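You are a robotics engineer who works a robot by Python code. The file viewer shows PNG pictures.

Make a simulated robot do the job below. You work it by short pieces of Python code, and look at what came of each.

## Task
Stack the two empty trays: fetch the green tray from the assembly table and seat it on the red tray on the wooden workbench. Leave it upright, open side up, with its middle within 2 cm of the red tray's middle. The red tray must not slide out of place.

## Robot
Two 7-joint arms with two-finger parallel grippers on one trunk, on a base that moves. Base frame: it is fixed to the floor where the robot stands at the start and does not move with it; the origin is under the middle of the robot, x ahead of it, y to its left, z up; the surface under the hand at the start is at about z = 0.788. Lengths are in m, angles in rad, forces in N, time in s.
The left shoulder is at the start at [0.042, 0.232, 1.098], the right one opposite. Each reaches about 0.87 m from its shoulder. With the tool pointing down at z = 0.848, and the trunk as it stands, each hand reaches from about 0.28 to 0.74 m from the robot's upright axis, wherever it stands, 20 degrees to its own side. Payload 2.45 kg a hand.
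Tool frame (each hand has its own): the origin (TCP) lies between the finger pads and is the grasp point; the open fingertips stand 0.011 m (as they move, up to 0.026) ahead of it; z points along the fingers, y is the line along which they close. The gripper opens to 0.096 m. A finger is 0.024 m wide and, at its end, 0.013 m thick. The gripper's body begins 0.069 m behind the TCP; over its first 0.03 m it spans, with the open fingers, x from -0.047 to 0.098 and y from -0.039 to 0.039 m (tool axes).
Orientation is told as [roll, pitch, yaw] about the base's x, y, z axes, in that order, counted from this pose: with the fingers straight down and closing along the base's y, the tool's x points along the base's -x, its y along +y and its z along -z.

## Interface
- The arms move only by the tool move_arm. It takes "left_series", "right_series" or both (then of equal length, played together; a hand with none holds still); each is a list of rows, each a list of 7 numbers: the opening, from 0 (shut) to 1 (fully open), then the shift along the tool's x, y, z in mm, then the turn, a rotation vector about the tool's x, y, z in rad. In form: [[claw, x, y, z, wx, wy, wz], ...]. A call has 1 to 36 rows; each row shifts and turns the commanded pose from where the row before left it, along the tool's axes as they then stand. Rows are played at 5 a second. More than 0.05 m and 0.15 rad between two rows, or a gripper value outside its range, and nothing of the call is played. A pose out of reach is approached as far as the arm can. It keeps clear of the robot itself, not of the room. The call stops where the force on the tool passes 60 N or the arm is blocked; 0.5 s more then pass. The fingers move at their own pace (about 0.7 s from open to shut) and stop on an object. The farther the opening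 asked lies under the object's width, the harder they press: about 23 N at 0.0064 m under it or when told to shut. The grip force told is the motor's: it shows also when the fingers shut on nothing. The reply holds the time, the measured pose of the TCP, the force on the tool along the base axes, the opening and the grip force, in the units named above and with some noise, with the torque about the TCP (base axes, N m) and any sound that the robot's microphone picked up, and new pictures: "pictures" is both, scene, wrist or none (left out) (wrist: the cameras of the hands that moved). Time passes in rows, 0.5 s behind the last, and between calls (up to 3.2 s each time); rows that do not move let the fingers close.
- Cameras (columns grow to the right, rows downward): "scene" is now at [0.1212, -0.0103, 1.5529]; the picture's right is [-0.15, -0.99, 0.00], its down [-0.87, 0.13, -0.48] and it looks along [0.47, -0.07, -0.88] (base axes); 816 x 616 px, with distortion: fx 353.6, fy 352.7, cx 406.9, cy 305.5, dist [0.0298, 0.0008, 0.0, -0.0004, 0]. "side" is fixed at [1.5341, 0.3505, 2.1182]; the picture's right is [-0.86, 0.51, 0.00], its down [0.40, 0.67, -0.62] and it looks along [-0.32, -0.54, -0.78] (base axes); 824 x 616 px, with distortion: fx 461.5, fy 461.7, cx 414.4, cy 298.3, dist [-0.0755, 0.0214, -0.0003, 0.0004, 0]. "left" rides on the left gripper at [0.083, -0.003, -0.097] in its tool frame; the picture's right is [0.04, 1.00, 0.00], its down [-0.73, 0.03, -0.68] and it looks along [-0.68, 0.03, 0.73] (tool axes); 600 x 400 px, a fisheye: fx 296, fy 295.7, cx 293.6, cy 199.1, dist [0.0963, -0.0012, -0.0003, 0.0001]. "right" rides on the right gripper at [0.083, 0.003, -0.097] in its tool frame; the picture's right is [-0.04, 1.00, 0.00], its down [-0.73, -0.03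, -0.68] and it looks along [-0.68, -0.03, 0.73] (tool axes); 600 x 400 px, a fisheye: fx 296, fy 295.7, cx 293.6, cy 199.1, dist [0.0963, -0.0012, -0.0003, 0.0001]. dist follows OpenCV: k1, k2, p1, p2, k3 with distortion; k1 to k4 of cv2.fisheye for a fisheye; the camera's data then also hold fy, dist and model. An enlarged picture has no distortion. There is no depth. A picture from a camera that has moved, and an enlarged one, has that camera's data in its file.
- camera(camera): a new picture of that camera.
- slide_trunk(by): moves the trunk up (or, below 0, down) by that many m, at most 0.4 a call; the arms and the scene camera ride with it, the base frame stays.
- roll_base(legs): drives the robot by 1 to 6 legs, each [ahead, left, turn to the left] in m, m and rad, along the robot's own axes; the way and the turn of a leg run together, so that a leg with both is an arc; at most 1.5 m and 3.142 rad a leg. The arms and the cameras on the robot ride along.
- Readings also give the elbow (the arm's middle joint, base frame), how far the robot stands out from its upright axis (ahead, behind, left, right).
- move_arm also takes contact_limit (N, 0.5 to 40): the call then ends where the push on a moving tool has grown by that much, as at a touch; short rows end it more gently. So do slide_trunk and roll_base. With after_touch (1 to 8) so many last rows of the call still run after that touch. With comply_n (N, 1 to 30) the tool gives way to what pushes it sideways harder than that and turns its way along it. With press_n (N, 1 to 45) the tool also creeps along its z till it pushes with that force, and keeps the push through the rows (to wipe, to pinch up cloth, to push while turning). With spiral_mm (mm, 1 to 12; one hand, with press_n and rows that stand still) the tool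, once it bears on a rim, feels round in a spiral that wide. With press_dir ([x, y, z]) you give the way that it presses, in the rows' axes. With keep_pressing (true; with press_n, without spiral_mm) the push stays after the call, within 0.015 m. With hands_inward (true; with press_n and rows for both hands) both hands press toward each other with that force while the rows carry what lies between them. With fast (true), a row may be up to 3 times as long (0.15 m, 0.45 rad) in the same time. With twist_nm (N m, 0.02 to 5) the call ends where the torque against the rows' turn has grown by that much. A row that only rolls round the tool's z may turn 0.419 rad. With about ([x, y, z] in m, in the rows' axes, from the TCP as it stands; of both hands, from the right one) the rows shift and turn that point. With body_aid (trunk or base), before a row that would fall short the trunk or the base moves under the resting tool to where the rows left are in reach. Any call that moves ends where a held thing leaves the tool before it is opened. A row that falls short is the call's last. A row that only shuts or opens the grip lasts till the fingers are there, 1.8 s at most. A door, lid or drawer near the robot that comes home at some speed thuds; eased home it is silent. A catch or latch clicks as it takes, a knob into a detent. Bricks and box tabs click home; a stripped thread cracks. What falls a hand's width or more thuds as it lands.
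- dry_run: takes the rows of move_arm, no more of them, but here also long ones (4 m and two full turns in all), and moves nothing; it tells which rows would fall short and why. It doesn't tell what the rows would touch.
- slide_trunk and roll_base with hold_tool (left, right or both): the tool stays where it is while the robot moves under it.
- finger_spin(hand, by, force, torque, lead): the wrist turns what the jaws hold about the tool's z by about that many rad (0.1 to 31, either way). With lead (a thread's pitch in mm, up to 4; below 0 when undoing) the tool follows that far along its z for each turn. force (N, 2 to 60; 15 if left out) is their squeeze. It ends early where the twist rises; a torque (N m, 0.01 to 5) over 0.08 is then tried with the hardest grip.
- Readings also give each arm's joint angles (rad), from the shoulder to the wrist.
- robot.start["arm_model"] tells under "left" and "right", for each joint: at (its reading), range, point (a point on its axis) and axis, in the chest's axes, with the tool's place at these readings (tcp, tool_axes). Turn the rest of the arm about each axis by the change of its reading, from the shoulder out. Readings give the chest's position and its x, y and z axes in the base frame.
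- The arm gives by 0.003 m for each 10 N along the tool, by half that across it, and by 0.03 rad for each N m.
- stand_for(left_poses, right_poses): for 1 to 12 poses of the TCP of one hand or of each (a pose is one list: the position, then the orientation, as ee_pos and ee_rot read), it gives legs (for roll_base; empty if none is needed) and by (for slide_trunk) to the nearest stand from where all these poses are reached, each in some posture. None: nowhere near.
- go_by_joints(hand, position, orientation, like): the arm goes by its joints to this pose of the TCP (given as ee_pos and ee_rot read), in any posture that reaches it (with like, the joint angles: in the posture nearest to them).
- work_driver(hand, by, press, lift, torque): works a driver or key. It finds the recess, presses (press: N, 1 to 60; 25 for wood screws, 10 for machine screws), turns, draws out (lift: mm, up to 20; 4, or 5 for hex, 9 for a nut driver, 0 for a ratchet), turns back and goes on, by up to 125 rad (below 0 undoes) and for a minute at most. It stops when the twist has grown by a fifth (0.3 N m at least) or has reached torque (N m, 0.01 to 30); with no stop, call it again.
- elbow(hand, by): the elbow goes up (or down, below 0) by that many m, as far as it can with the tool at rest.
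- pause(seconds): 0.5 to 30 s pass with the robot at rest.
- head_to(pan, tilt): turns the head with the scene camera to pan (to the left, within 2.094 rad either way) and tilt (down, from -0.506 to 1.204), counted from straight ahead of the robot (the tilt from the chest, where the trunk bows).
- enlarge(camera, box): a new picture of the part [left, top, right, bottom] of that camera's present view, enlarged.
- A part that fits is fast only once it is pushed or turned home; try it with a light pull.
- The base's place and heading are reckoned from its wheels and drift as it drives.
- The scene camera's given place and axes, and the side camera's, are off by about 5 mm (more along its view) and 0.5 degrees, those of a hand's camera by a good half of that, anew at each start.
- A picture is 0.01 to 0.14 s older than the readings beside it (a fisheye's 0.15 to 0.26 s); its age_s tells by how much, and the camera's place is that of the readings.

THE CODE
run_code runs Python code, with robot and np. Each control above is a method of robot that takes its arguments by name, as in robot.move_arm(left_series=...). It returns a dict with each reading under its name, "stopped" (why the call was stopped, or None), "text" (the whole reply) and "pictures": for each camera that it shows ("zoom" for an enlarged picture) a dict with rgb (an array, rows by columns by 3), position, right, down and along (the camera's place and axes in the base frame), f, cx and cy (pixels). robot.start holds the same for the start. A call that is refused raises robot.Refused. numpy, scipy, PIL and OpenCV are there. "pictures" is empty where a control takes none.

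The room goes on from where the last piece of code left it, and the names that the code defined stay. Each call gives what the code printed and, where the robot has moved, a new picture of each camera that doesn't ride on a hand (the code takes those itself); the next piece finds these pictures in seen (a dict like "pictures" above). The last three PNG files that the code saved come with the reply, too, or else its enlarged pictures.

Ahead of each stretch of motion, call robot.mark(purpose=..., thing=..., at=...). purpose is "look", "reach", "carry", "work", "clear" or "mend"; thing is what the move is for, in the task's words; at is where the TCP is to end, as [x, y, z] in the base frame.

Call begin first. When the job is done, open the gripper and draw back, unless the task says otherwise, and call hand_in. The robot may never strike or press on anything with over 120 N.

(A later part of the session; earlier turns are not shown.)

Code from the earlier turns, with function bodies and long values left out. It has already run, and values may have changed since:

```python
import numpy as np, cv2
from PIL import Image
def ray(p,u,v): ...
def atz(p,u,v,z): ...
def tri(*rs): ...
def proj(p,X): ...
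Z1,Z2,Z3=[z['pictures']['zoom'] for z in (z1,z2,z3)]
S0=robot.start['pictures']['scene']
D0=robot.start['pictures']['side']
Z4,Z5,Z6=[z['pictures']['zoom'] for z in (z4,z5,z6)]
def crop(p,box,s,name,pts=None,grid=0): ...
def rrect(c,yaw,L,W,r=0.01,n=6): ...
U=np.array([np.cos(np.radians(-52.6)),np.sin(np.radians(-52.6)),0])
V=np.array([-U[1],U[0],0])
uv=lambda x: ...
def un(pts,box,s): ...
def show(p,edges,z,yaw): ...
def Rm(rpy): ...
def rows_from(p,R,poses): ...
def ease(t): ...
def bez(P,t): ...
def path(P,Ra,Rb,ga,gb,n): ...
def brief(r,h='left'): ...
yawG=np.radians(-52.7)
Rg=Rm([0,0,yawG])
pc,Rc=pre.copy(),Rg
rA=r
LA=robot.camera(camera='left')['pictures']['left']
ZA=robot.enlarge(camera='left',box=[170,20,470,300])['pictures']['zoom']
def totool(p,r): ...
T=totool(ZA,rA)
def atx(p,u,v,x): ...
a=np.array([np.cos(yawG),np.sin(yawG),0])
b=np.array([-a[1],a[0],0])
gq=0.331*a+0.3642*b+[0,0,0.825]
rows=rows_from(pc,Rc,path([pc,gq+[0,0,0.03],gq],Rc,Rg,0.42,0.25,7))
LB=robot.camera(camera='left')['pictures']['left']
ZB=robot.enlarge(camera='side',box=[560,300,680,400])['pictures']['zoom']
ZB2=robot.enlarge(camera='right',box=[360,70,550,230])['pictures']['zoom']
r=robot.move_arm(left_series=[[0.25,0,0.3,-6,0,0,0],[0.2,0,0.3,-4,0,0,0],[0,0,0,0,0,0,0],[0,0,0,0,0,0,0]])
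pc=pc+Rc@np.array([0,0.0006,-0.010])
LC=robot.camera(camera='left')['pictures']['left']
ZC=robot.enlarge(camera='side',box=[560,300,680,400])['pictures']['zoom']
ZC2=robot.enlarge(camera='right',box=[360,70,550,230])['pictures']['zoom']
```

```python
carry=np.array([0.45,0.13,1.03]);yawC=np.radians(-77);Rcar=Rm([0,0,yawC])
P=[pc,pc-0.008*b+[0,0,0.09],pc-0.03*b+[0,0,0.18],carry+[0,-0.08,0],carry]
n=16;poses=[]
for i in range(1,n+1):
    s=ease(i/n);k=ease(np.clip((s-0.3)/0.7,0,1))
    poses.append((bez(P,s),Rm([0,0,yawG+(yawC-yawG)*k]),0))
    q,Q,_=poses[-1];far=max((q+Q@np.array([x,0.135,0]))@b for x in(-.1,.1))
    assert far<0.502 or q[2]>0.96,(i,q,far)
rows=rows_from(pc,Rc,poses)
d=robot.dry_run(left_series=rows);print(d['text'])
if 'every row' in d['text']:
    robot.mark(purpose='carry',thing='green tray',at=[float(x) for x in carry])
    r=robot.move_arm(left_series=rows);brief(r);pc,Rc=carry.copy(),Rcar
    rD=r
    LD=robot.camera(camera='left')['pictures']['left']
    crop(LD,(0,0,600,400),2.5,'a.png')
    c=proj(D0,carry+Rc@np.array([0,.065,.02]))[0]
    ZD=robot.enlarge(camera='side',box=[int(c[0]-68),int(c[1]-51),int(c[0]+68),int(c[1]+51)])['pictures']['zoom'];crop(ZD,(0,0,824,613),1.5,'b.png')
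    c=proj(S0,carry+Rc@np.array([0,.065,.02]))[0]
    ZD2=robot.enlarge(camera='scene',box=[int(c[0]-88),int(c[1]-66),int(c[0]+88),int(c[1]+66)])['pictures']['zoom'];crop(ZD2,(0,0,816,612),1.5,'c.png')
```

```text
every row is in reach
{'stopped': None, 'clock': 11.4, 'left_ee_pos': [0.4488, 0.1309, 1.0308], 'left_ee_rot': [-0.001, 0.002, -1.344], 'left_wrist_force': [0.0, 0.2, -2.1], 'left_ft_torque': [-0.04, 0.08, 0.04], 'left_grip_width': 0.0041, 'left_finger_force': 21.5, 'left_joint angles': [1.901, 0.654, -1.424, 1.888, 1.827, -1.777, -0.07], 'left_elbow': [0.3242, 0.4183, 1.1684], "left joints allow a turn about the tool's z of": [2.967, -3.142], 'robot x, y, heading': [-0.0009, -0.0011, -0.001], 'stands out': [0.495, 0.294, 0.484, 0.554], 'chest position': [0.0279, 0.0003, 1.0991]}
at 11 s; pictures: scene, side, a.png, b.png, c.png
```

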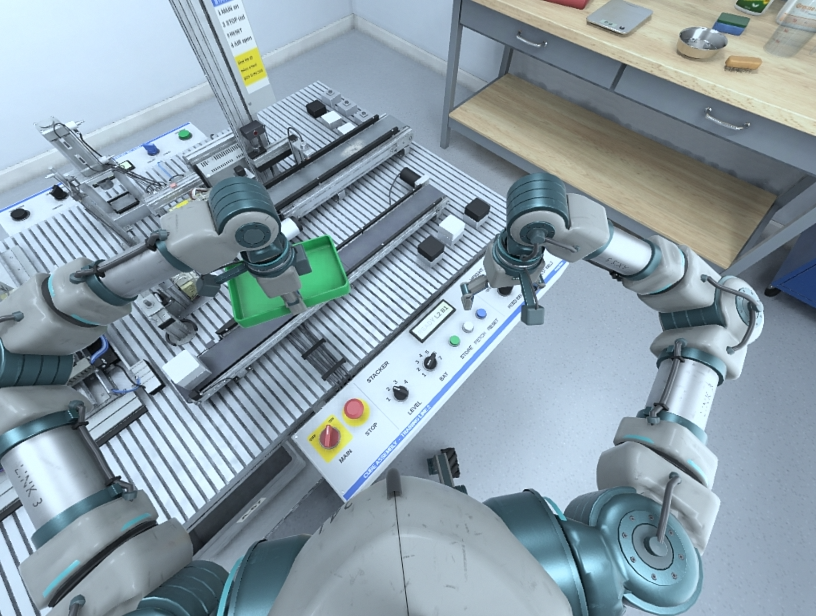

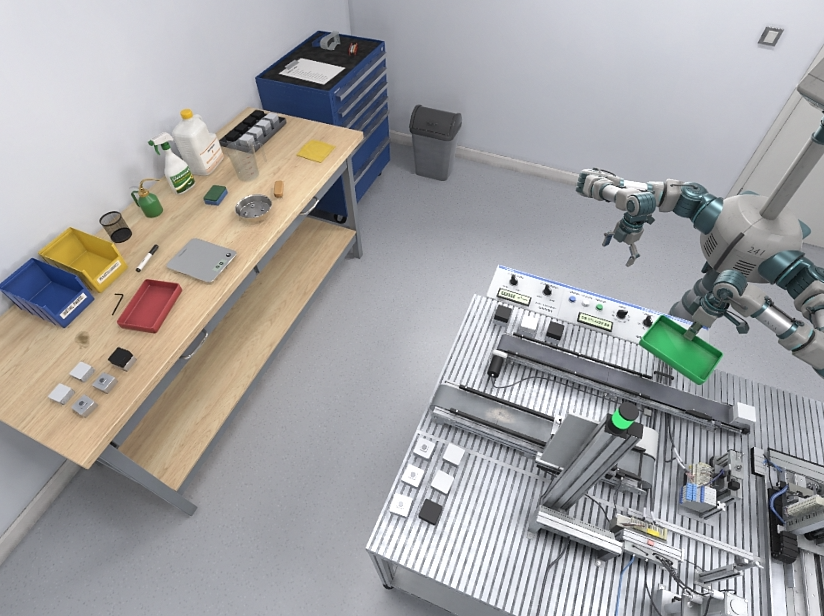

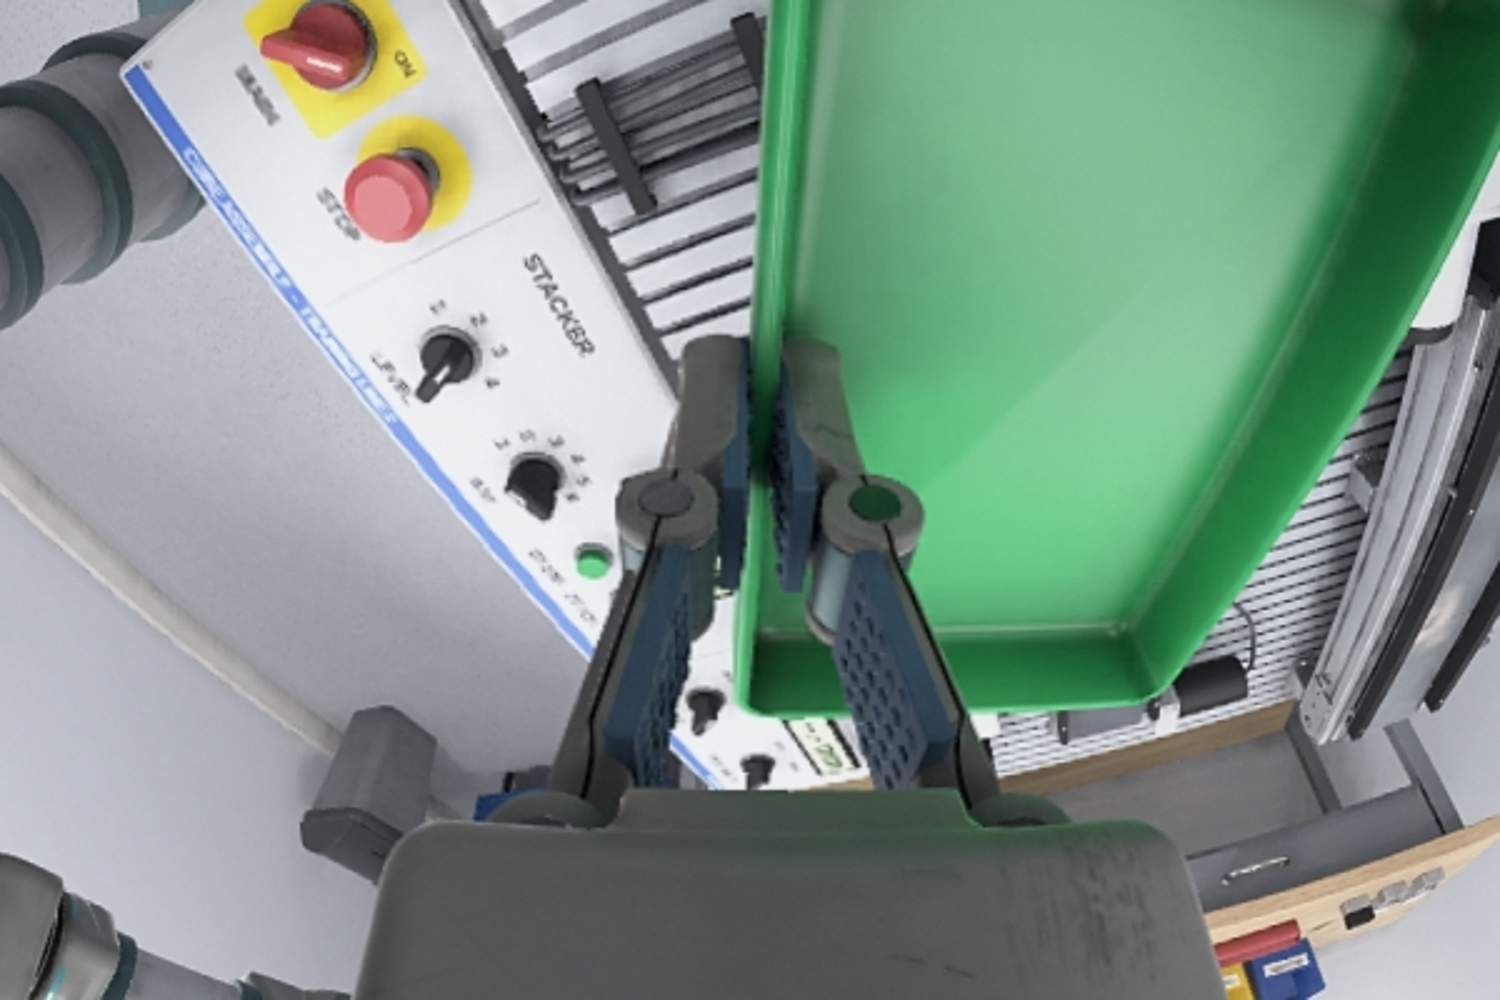

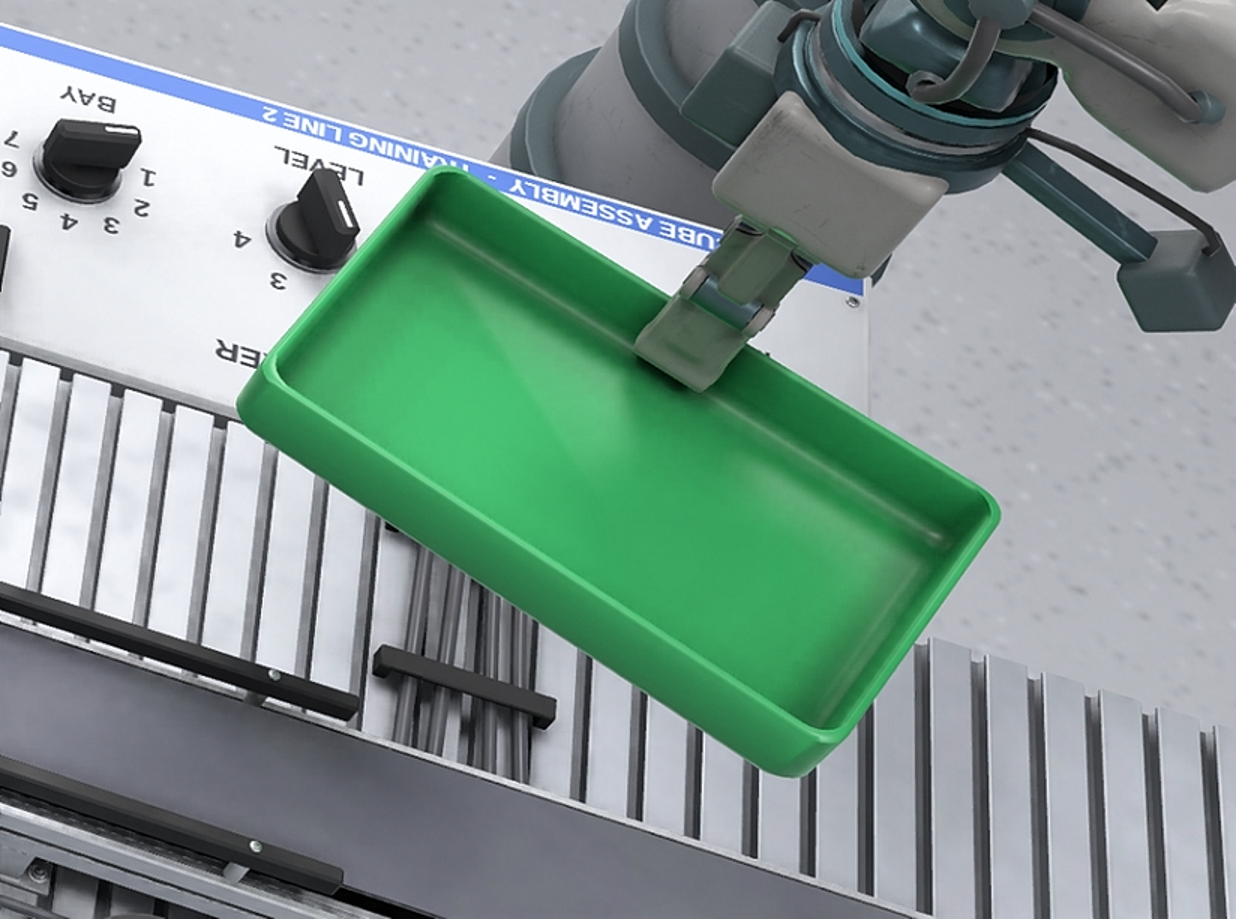

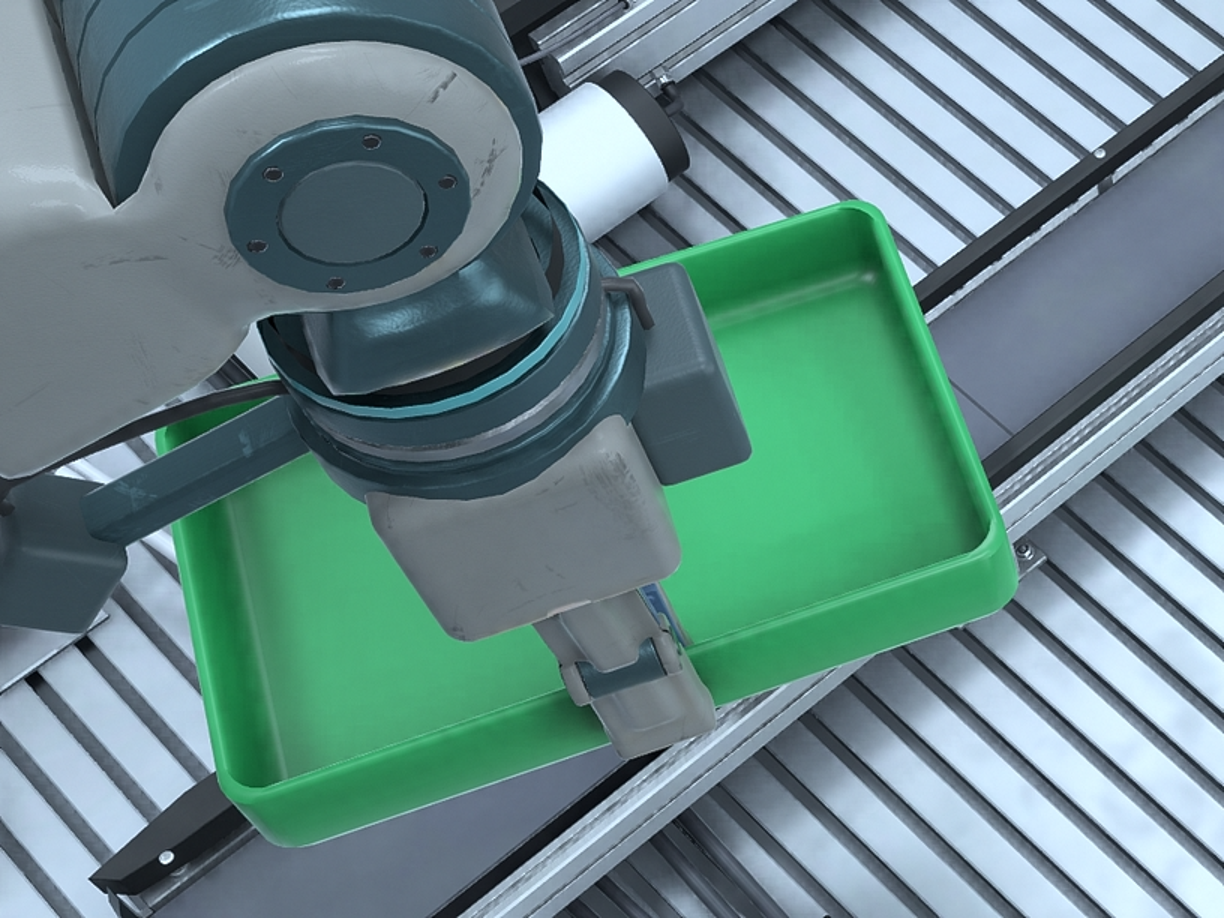

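```python
RD=robot.camera(camera='right')['pictures']['right']
c=proj(RD,carry+Rc@np.array([-0.05,.065,.02]))[0];print(c)
ZD3=robot.enlarge(camera='right',box=[480,200,600,370])['pictures']['zoom'];crop(ZD3,(0,0,600,600),1.6,'c.png')
crop(RD,(0,0,600,400),2,'b.png')
# floor plan at z=0.79 / 0.86 in room axes
def ortho(p,z,u0,u1,v0,v1,s):
    us=np.arange(u0,u1,1/s);vs=np.arange(v1,v0,-1/s)
    uu,vv=np.meshgrid(us,vs);X=uu[...,None]*U+vv[...,None]*V+[0,0,z]
    q=proj(p,X.reshape(-1,3)).reshape(*uu.shape,2).astype(np.float32)
    return cv2.remap(p['rgb'],q[...,0],q[...,1],cv2.INTER_LINEAR)
im=ortho(seen['side'],0.0,-0.8,2.4,-1.8,1.6,250)
px=lambda u,v:(int((u+0.8)*250),int((1.6-v)*250))
for poly in ([(0,.17),(.77,.165),(.77,.345),(.85,.345),(.853,1.265),(-.8,1.265),(-.8,.345),(0,.345)],[(1.66,-.39),(1.66,1.4),(2.3,1.4),(2.3,-.39)]):
    cv2.polylines(im,[np.array([px(*q) for q in poly])],True,(255,0,0),1)
for u in np.arange(-0.5,2.4,.5):
    for v in np.arange(-1.5,1.6,.5): cv2.circle(im,px(u,v),2,(255,255,0),-1);cv2.putText(im,f'{u:.1f},{v:.1f}',px(u,v),0,0.35,(255,255,0))
Image.fromarray(im).save('a.png')
```

```text
[600.1101 260.5079]
at 11 s; pictures: c.png, b.png, a.png
```

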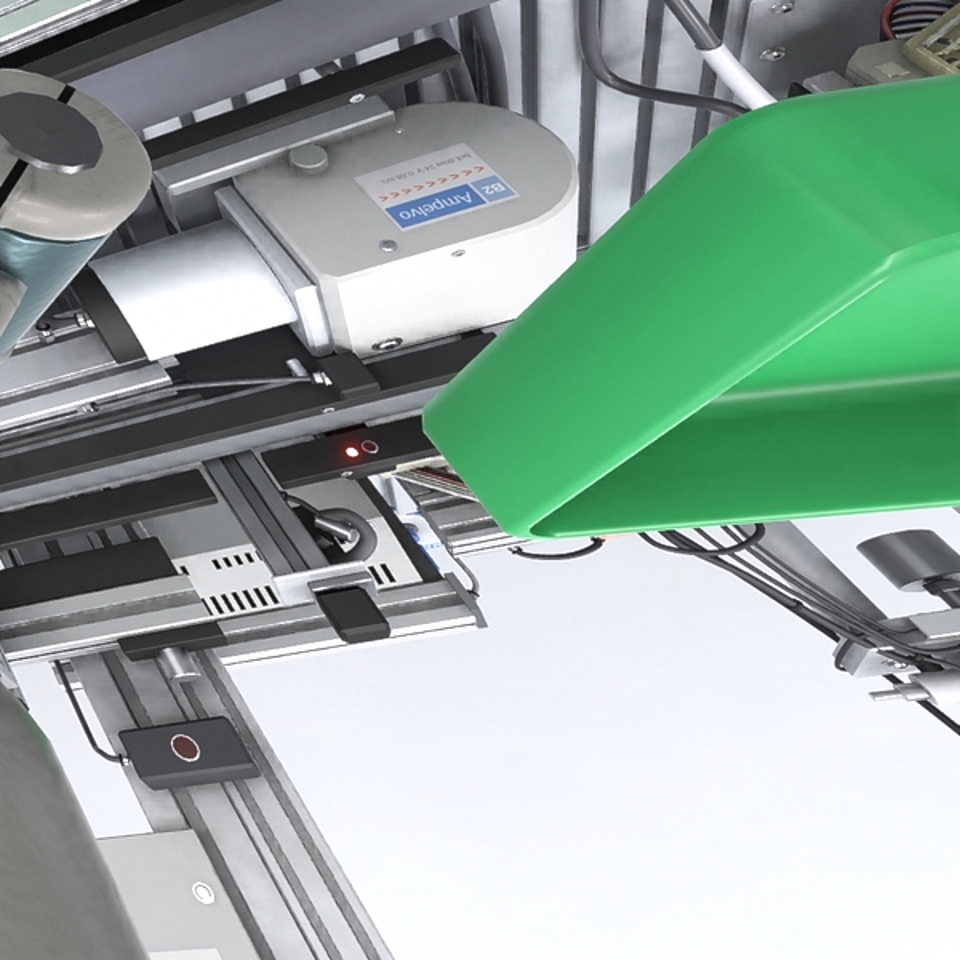

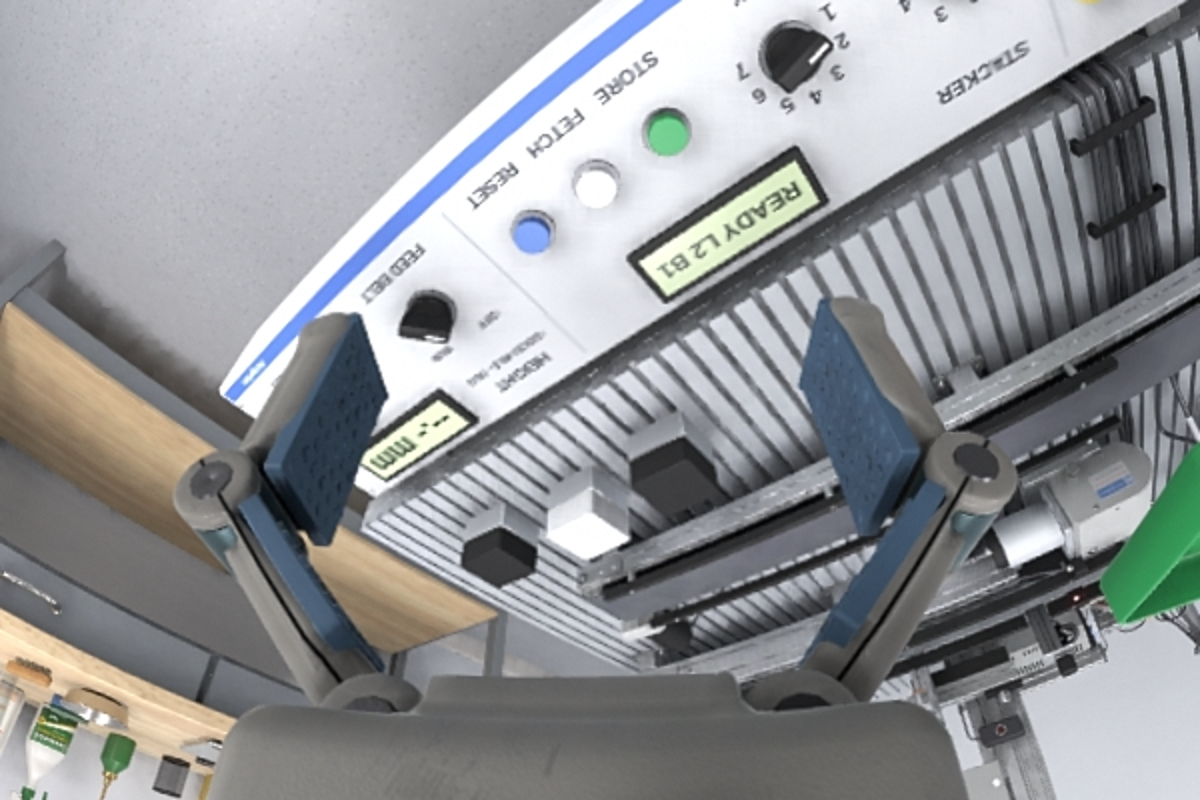

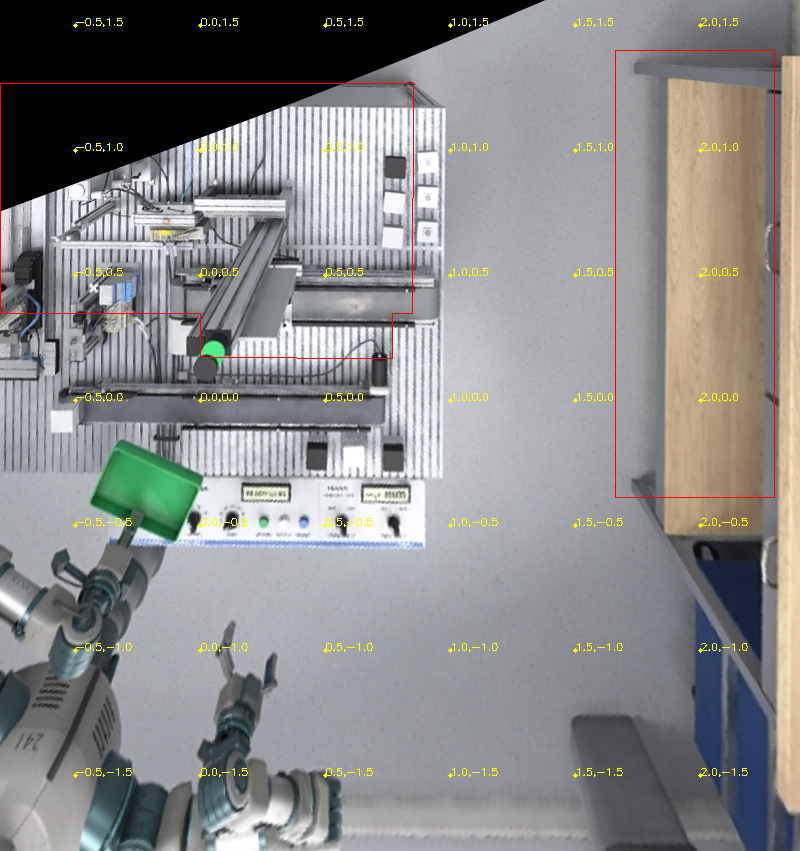

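```python
H=np.radians(-52.6)
def leg_to(r,u,v,h):
    x,y,t=r['robot x, y, heading'];d=(u*U+v*V)[:2]-[x,y];dt=h-t
    if abs(dt)<0.01: dt=0.0
    k=1 if dt==0 else (dt/2)/np.sin(dt/2);an=-(t+dt/2)
    e=k*np.array([[np.cos(an),-np.sin(an)],[np.sin(an),np.cos(an)]])@d
    return [float(e[0]),float(e[1]),float(dt)]
robot.mark(purpose='carry',thing='green tray',at=[1.78,-0.91,1.03])
l=leg_to(rD,0.18,-0.18,H);print(l)
r=robot.roll_base(legs=[l]);brief(r);print(uv(np.array([*r['robot x, y, heading'][:2],0])))
if r['stopped'] is None:
    l=leg_to(r,1.22,-0.08,H);print(l)
    r=robot.roll_base(legs=[l]);brief(r);print(uv(np.array([*r['robot x, y, heading'][:2],0])))
rE=r
```

```text
[0.08500138385368704, -0.24830413152984196, -0.9170431865490174]
{'stopped': None, 'clock': 14.7, 'left_ee_pos': [0.3459, -0.5323, 1.0309], 'left_ee_rot': [0.0, 0.002, -2.251], 'left_wrist_force': [-0.5, 0.4, -2.0], 'left_ft_torque': [0.07, 0.08, -0.03], 'left_grip_width': 0.0041, 'left_finger_force': 21.2, 'left_joint angles': [1.901, 0.654, -1.424, 1.89, 1.829, -1.777, -0.07], 'left_elbow': [0.4946, -0.2593, 1.1669], 'robot x, y, heading': [-0.0334, -0.259, -0.904], 'stands out': [0.495, 0.303, 0.484, 0.554], 'chest position': [-0.0157, -0.2811, 1.0993]}
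(0.185, -0.184, 0.0)
[1.0352451133543552, 0.09657801449439361, -0.014043186549017372]
{'stopped': None, 'clock': 20.2, 'left_ee_pos': [1.0545, -1.2975, 1.0307], 'left_ee_rot': [0.001, -0.002, -2.258], 'left_wrist_force': [0.1, 0.4, -1.7], 'left_ft_torque': [0.03, 0.01, -0.02], 'left_grip_width': 0.0041, 'left_finger_force': 21.1, 'left_joint angles': [1.901, 0.656, -1.424, 1.892, 1.829, -1.777, -0.07], 'left_elbow': [1.2074, -1.0237, 1.1668], 'robot x, y, heading': [0.679, -1.0251, -0.918], 'stands out': [0.494, 0.301, 0.485, 0.554], 'chest position': [0.6942, -1.0446, 1.0993]}
(1.227, -0.083, 0.0)
at 20 s; pictures: scene, side
```

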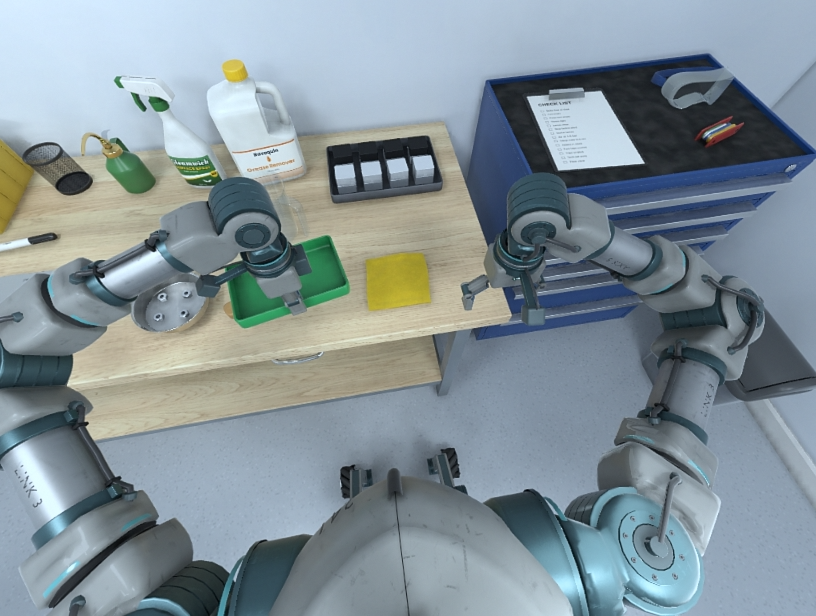

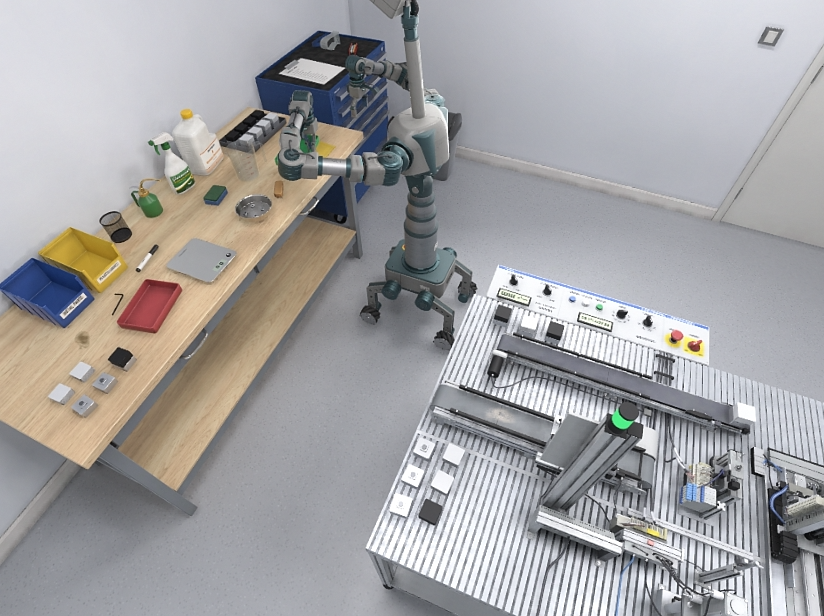

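```python
SE=seen['scene'];DE=seen['side']
print('wheels',[uv(atz(DE,*q,0.05)) for q in [(370,315),(443,340),(467,291)]])
print('wheels sc',[uv(atz(SE,*q,0.05)) for q in [(346,481),(451,463)]])
print('bench corner',uv(tri(ray(SE,511,314),ray(DE,363,133))[0]),tri(ray(SE,511,314),ray(DE,363,133))[1])
print('cloth',uv(tri(ray(SE,398,280),ray(DE,315,150))[0]),'marker',uv(tri(ray(SE,55,236),ray(DE,157,246))[0]))
print('edge',[uv(atz(SE,*q,0.855)) for q in [(511,314),(85,383)]],[uv(atz(DE,*q,0.855)) for q in [(363,133),(87,467)]])
for dy in(-0.05,-0.07,-0.09):
    q=proj(SE,rrect((1.227+0.57)*U+(-0.083+dy)*V+[0,0,0.89],np.radians(50),.2,.135));print(dy,q.min(0),q.max(0))
print(uv(np.array([1.831,-0.9506,0.89])))
z=robot.enlarge(camera='side',box=[200,80,400,230])
```

```text
wheels [(1.453, 0.096, 0.05), (1.019, 0.102, 0.05), (1.003, -0.27, 0.05)]
wheels sc [(1.439, 0.126, 0.05), (1.441, -0.28, 0.05)]
bench corner (1.65, -0.367, 0.873) [0.0066006130388840635, 0.006600613038883778]
cloth (1.775, -0.136, 0.886) marker (2.024, 0.647, 0.885)
edge [(1.666, -0.374, 0.855), (1.642, 0.502, 0.855)] [(1.657, -0.393, 0.855), (1.657, 1.396, 0.855)]
-0.05 [345.1108 236.6599] [446.2867 307.1834]
-0.07 [353.8659 235.6917] [455.0645 305.9727]
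-0.09 [362.5845 234.7242] [463.8161 304.7669]
(1.867, 0.877, 0.89)
at 20 s; pictures: 039_zoom.png
```

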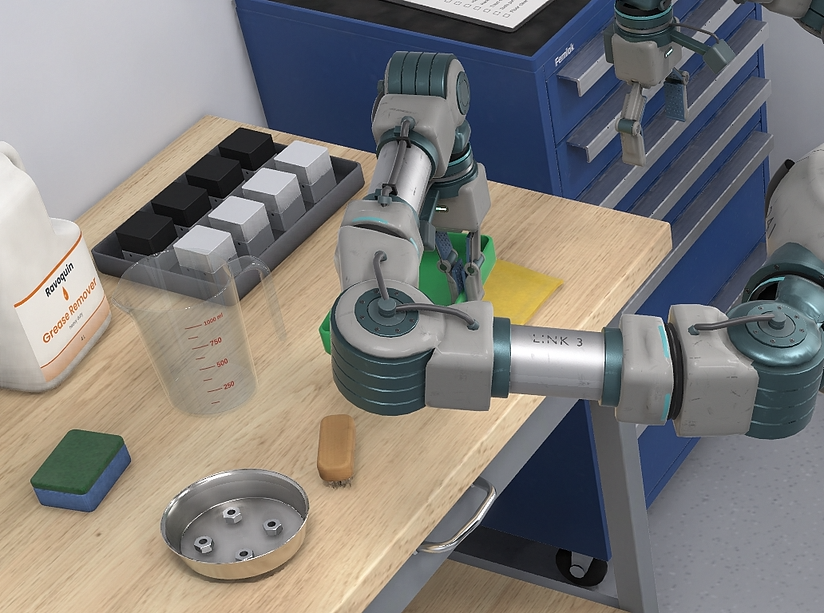

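```python
ZJ=z['pictures']['zoom']
z=robot.enlarge(camera='scene',box=[230,150,370,270]);ZJ2=z['pictures']['zoom']
print('jug base',uv(atz(ZJ,213,392,0.872)))
for zz in(0.92,0.94,0.96): print('tip',uv(atz(ZJ,285,335,zz)))
for zz in(0.99,1.01,1.03): print('top',uv(atz(ZJ,265,268,zz)))
t=np.array(rE['left_ee_pos']);R=Rm(rE['left_ee_rot'])
print([uv(t+R@np.array([x,0.135,0.045])) for x in(-.1,.1)])
```

```text
jug base (1.977, 0.125, 0.872)
tip (1.912, 0.057, 0.92)
tip (1.891, 0.08, 0.94)
tip (1.87, 0.103, 0.96)
top (1.928, 0.039, 0.99)
top (1.906, 0.064, 1.01)
top (1.883, 0.089, 1.03)
[(1.826, -0.017, 0.986), (1.78, 0.178, 0.986)]
at 20 s; pictures: 040_zoom.png
```

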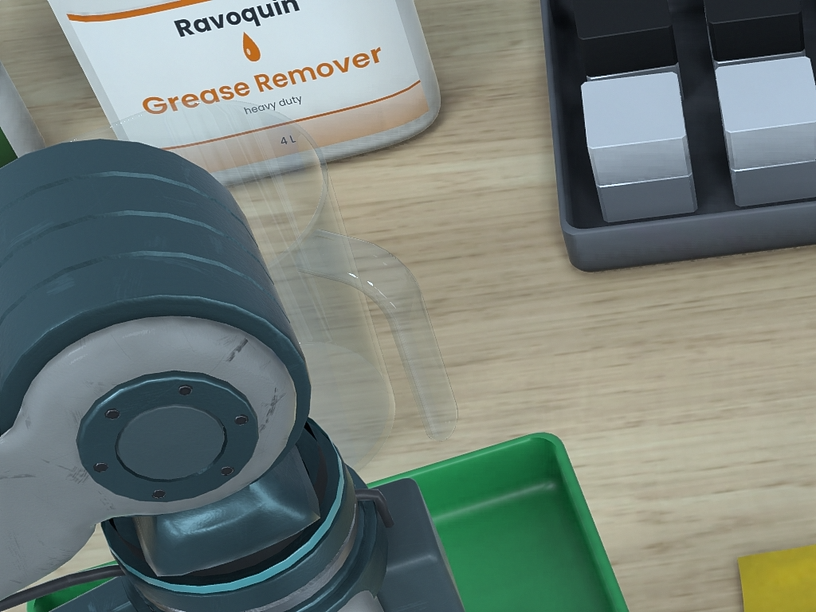

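```python
x,e=tri(ray(ZJ,285,335),ray(ZJ2,443,430));print(uv(x),e)
assert uv(x)[0]>1.875
robot.mark(purpose='carry',thing='green tray',at=[1.78,-0.90,1.03])
l=leg_to(rE,1.285,0.965,H);print(l)
r=robot.roll_base(legs=[l]);brief(r);print(uv(np.array([*r['robot x, y, heading'][:2],0])))
rF=r
SF=robot.camera(camera='scene')['pictures']['scene']
c=proj(SF,np.array([1.828,-0.937,0.905]))[0];print(c)
ZF=robot.enlarge(camera='scene',box=[int(c[0]-68),int(c[1]-51),int(c[0]+68),int(c[1]+51)])['pictures']['zoom'];crop(ZF,(0,0,816,612),1.5,'a.png')
RF=robot.camera(camera='right')['pictures']['right'];crop(RF,(0,0,600,400),2,'b.png')
LF=robot.camera(camera='left')['pictures']['left'];crop(LF,(0,0,600,400),2,'c.png')
```

```text
(1.91, 0.056, 0.917) [0.00354375014370759, 0.0035437501437070927]
[0.058282645984072866, 1.0482109299079427, 0.0]
{'stopped': None, 'clock': 25.7, 'left_ee_pos': [1.9257, -0.7077, 1.0304], 'left_ee_rot': [0.0, -0.001, -2.253], 'left_wrist_force': [-0.1, 0.0, -0.9], 'left_ft_torque': [0.06, 0.06, 0.02], 'left_grip_width': 0.0041, 'left_finger_force': 21.0, 'left_joint angles': [1.901, 0.654, -1.424, 1.888, 1.829, -1.777, -0.07], 'left_elbow': [2.0782, -0.4351, 1.1638], 'robot x, y, heading': [1.5479, -0.4342, -0.908], 'stands out': [0.495, 0.299, 0.484, 0.555], 'chest position': [1.562, -0.456, 1.1004]}
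(1.285, 0.966, 0.0)
[410.6093 265.7231]
at 26 s; pictures: scene, side, a.png, b.png, c.png
```

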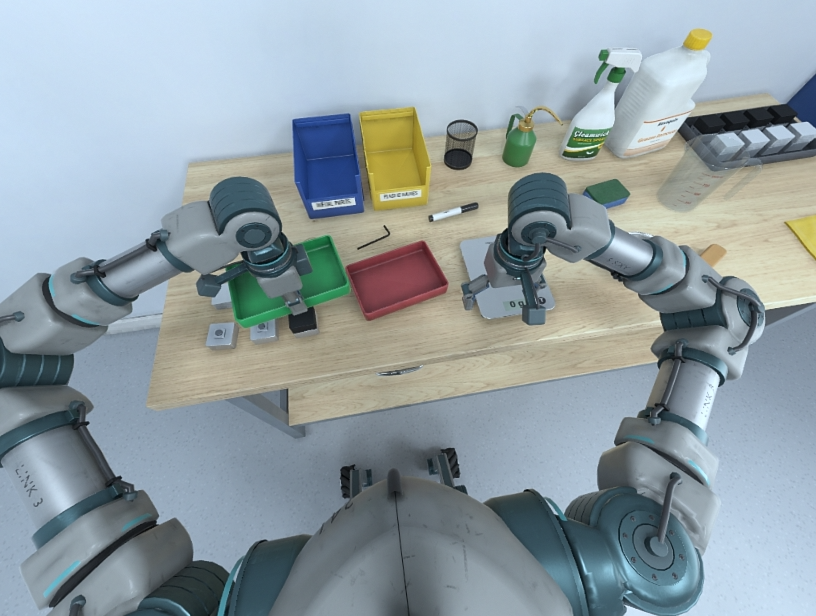

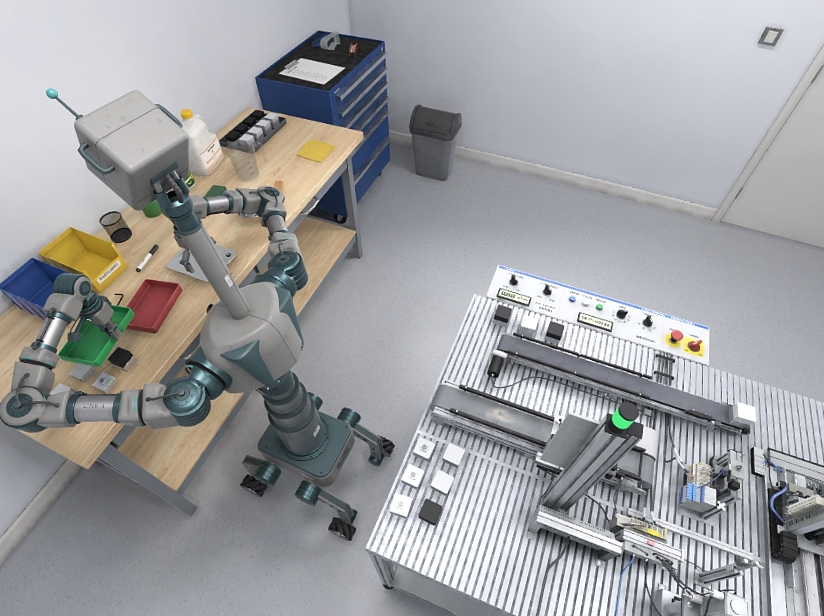

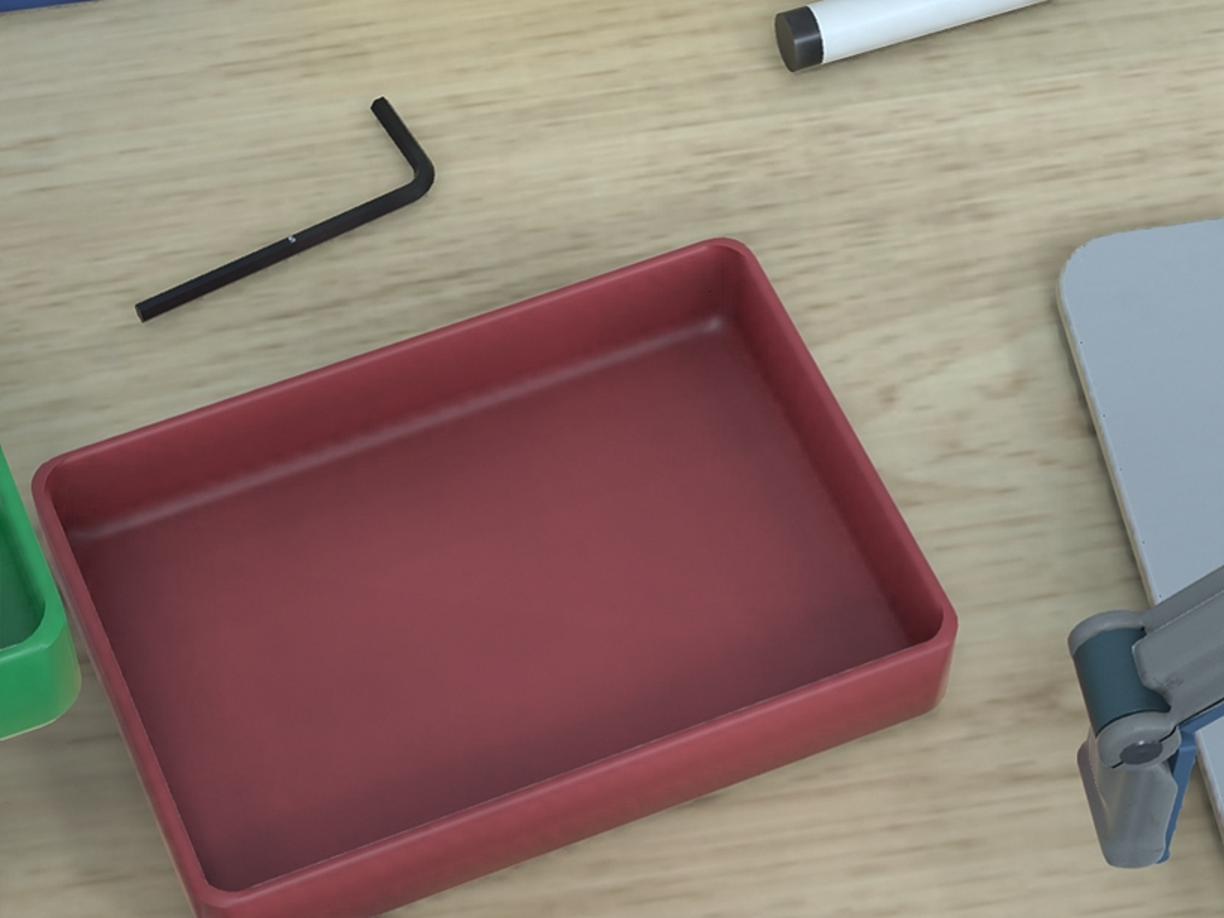

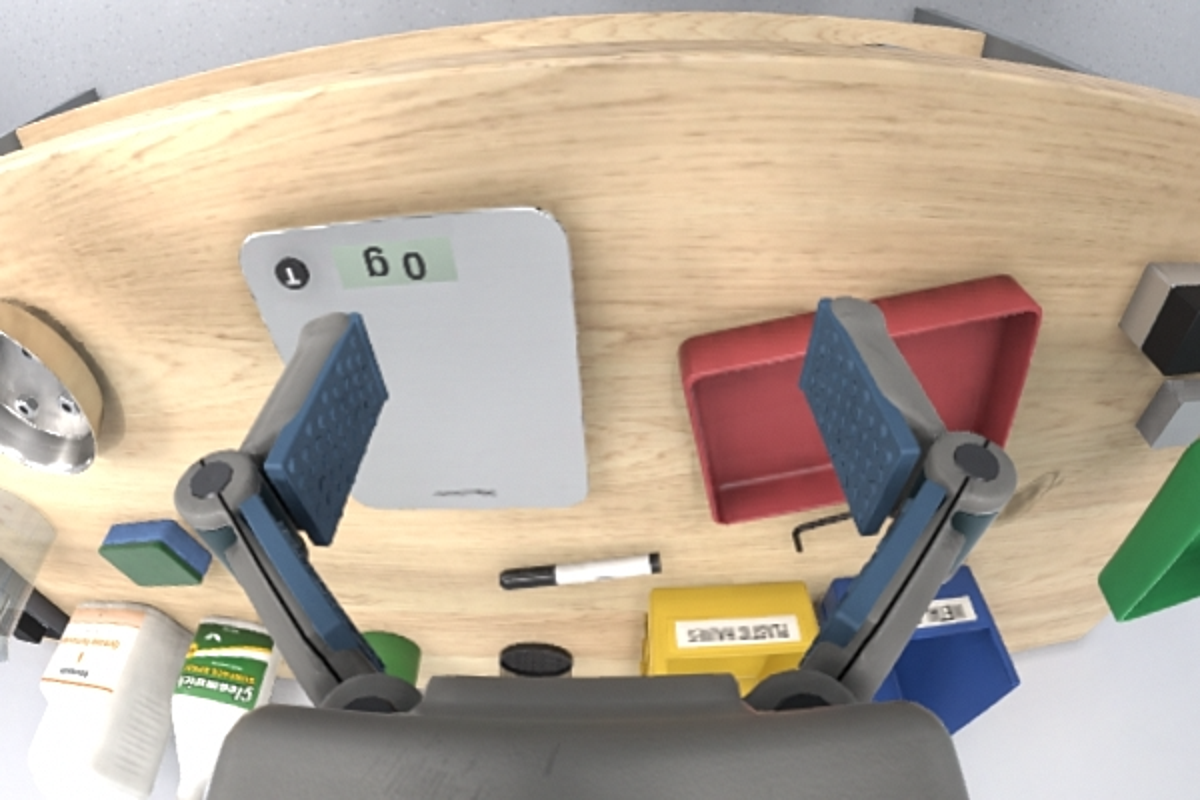

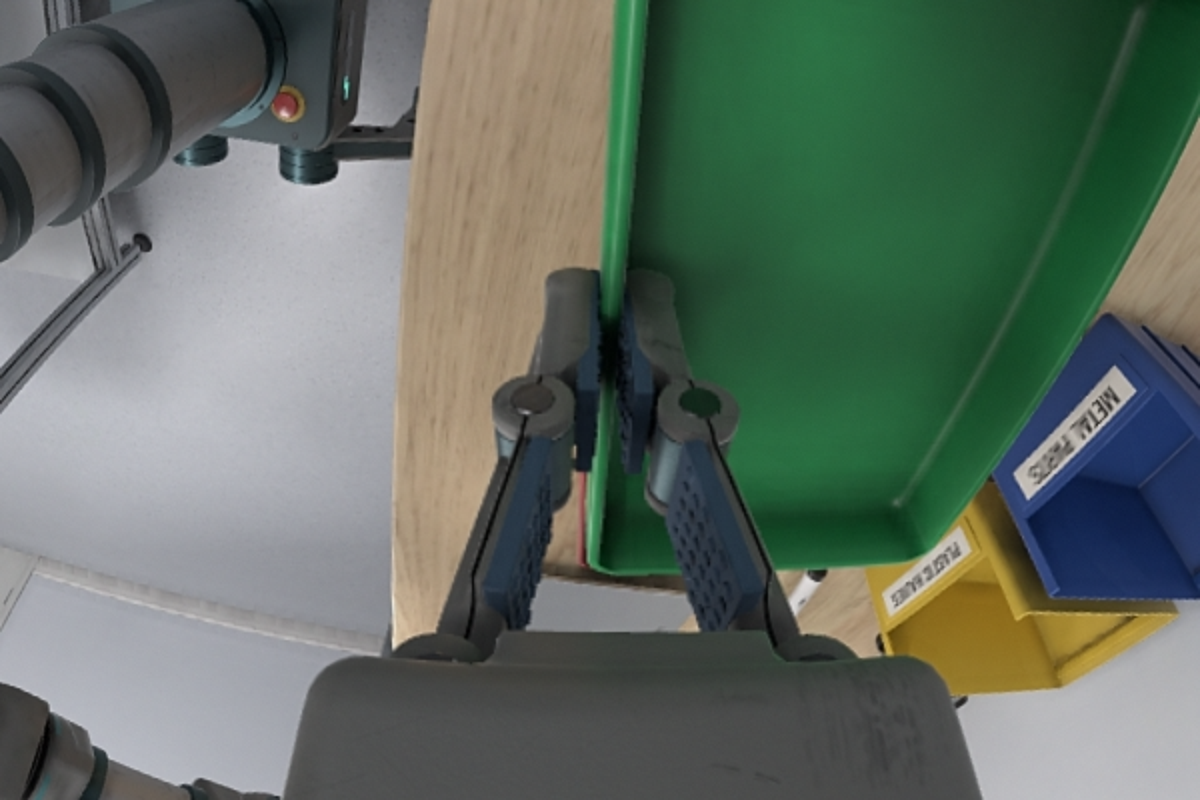

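```python
def zoom(cam,box): return robot.enlarge(camera=cam,box=box)['pictures']['zoom']
F_sr=zoom('scene',[330,230,466,332]);F_sg=zoom('scene',[218,228,358,333])
F_rr=zoom('right',[330,120,530,280]);F_rg=zoom('right',[480,200,600,370])
F_d=zoom('side',[52,272,188,374])
def sil(p,col):
    x=cv2.GaussianBlur(p['rgb'].astype(np.float32),(0,0),0.8)+8
    s=x.sum(2)
    m=((x[...,1]-np.maximum(x[...,0],x[...,2]*0.5+x[...,0]*0.5))/s>0.11) if col=='g' else ((x[...,0]-x[...,1])/s-0.6*(x[...,1]-x[...,2])/s>0.095)
    m=cv2.morphologyEx(m.astype(np.uint8),cv2.MORPH_OPEN,np.ones((3,3),np.uint8))
    n,lab,st,_=cv2.connectedComponentsWithStats(m);big=st[1:,4].max()
    keep=[i for i in range(1,n) if st[i,4]>0.08*big]
    m=np.isin(lab,keep).astype(np.uint8)
    cs,_=cv2.findContours(m,cv2.RETR_EXTERNAL,cv2.CHAIN_APPROX_NONE);P=np.concatenate(cs)
    hull=cv2.convexHull(P);P=P[:,0].astype(float)[::6]
    h,w=m.shape
    return np.array([q for q in P if abs(cv2.pointPolygonTest(hull,tuple(q),True))<2.0 and 2<q[0]<w-3 and 2<q[1]<h-3])
def sheet(items,name,extra=None):
    ims=[]
    for i,(p,P) in enumerate(items):
        a_=p['rgb'].copy()
        for q in P: cv2.circle(a_,(int(q[0]),int(q[1])),2,(255,255,0),-1)
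        if extra: cv2.polylines(a_,[np.round(extra[i]*16).astype(np.int32)],True,(0,0,255),1,cv2.LINE_AA,4)
        c=np.zeros((616,824,3),np.uint8);c[:a_.shape[0],:a_.shape[1]]=a_;ims.append(cv2.resize(c,(550,411),interpolation=cv2.INTER_AREA))
    while len(ims)%3: ims.append(ims[0]*0)
    Image.fromarray(np.vstack([np.hstack(ims[i:i+3]) for i in range(0,len(ims),3)])).save(name)
obs=[(Z1,'scene','g0',None,0),(Z2,'side','g0',None,0),(Z4,'left','g0',None,0),(Z5,'right','g0',None,0),(ZA,'left','g0',None,0),
     (ZD,'side','g',rD,0),(ZD2,'scene','g',rD,0),(ZD3,'right','g',rD,0),
     (F_sr,'scene','r',None,1),(F_rr,'right','r',None,1),(Z3,'side','r',None,1),(F_sg,'scene','g',rF,1),(F_d,'side','g',rF,1),(F_rg,'right','g',rF,1)]
pts=[sil(o[0],o[2][0]) for o in obs]
sheet([(o[0],P) for o,P in zip(obs,pts)][:9],'a.png');sheet([(o[0],P) for o,P in zip(obs,pts)][9:],'b.png')
```

```text
at 26 s; pictures: a.png, b.png
```

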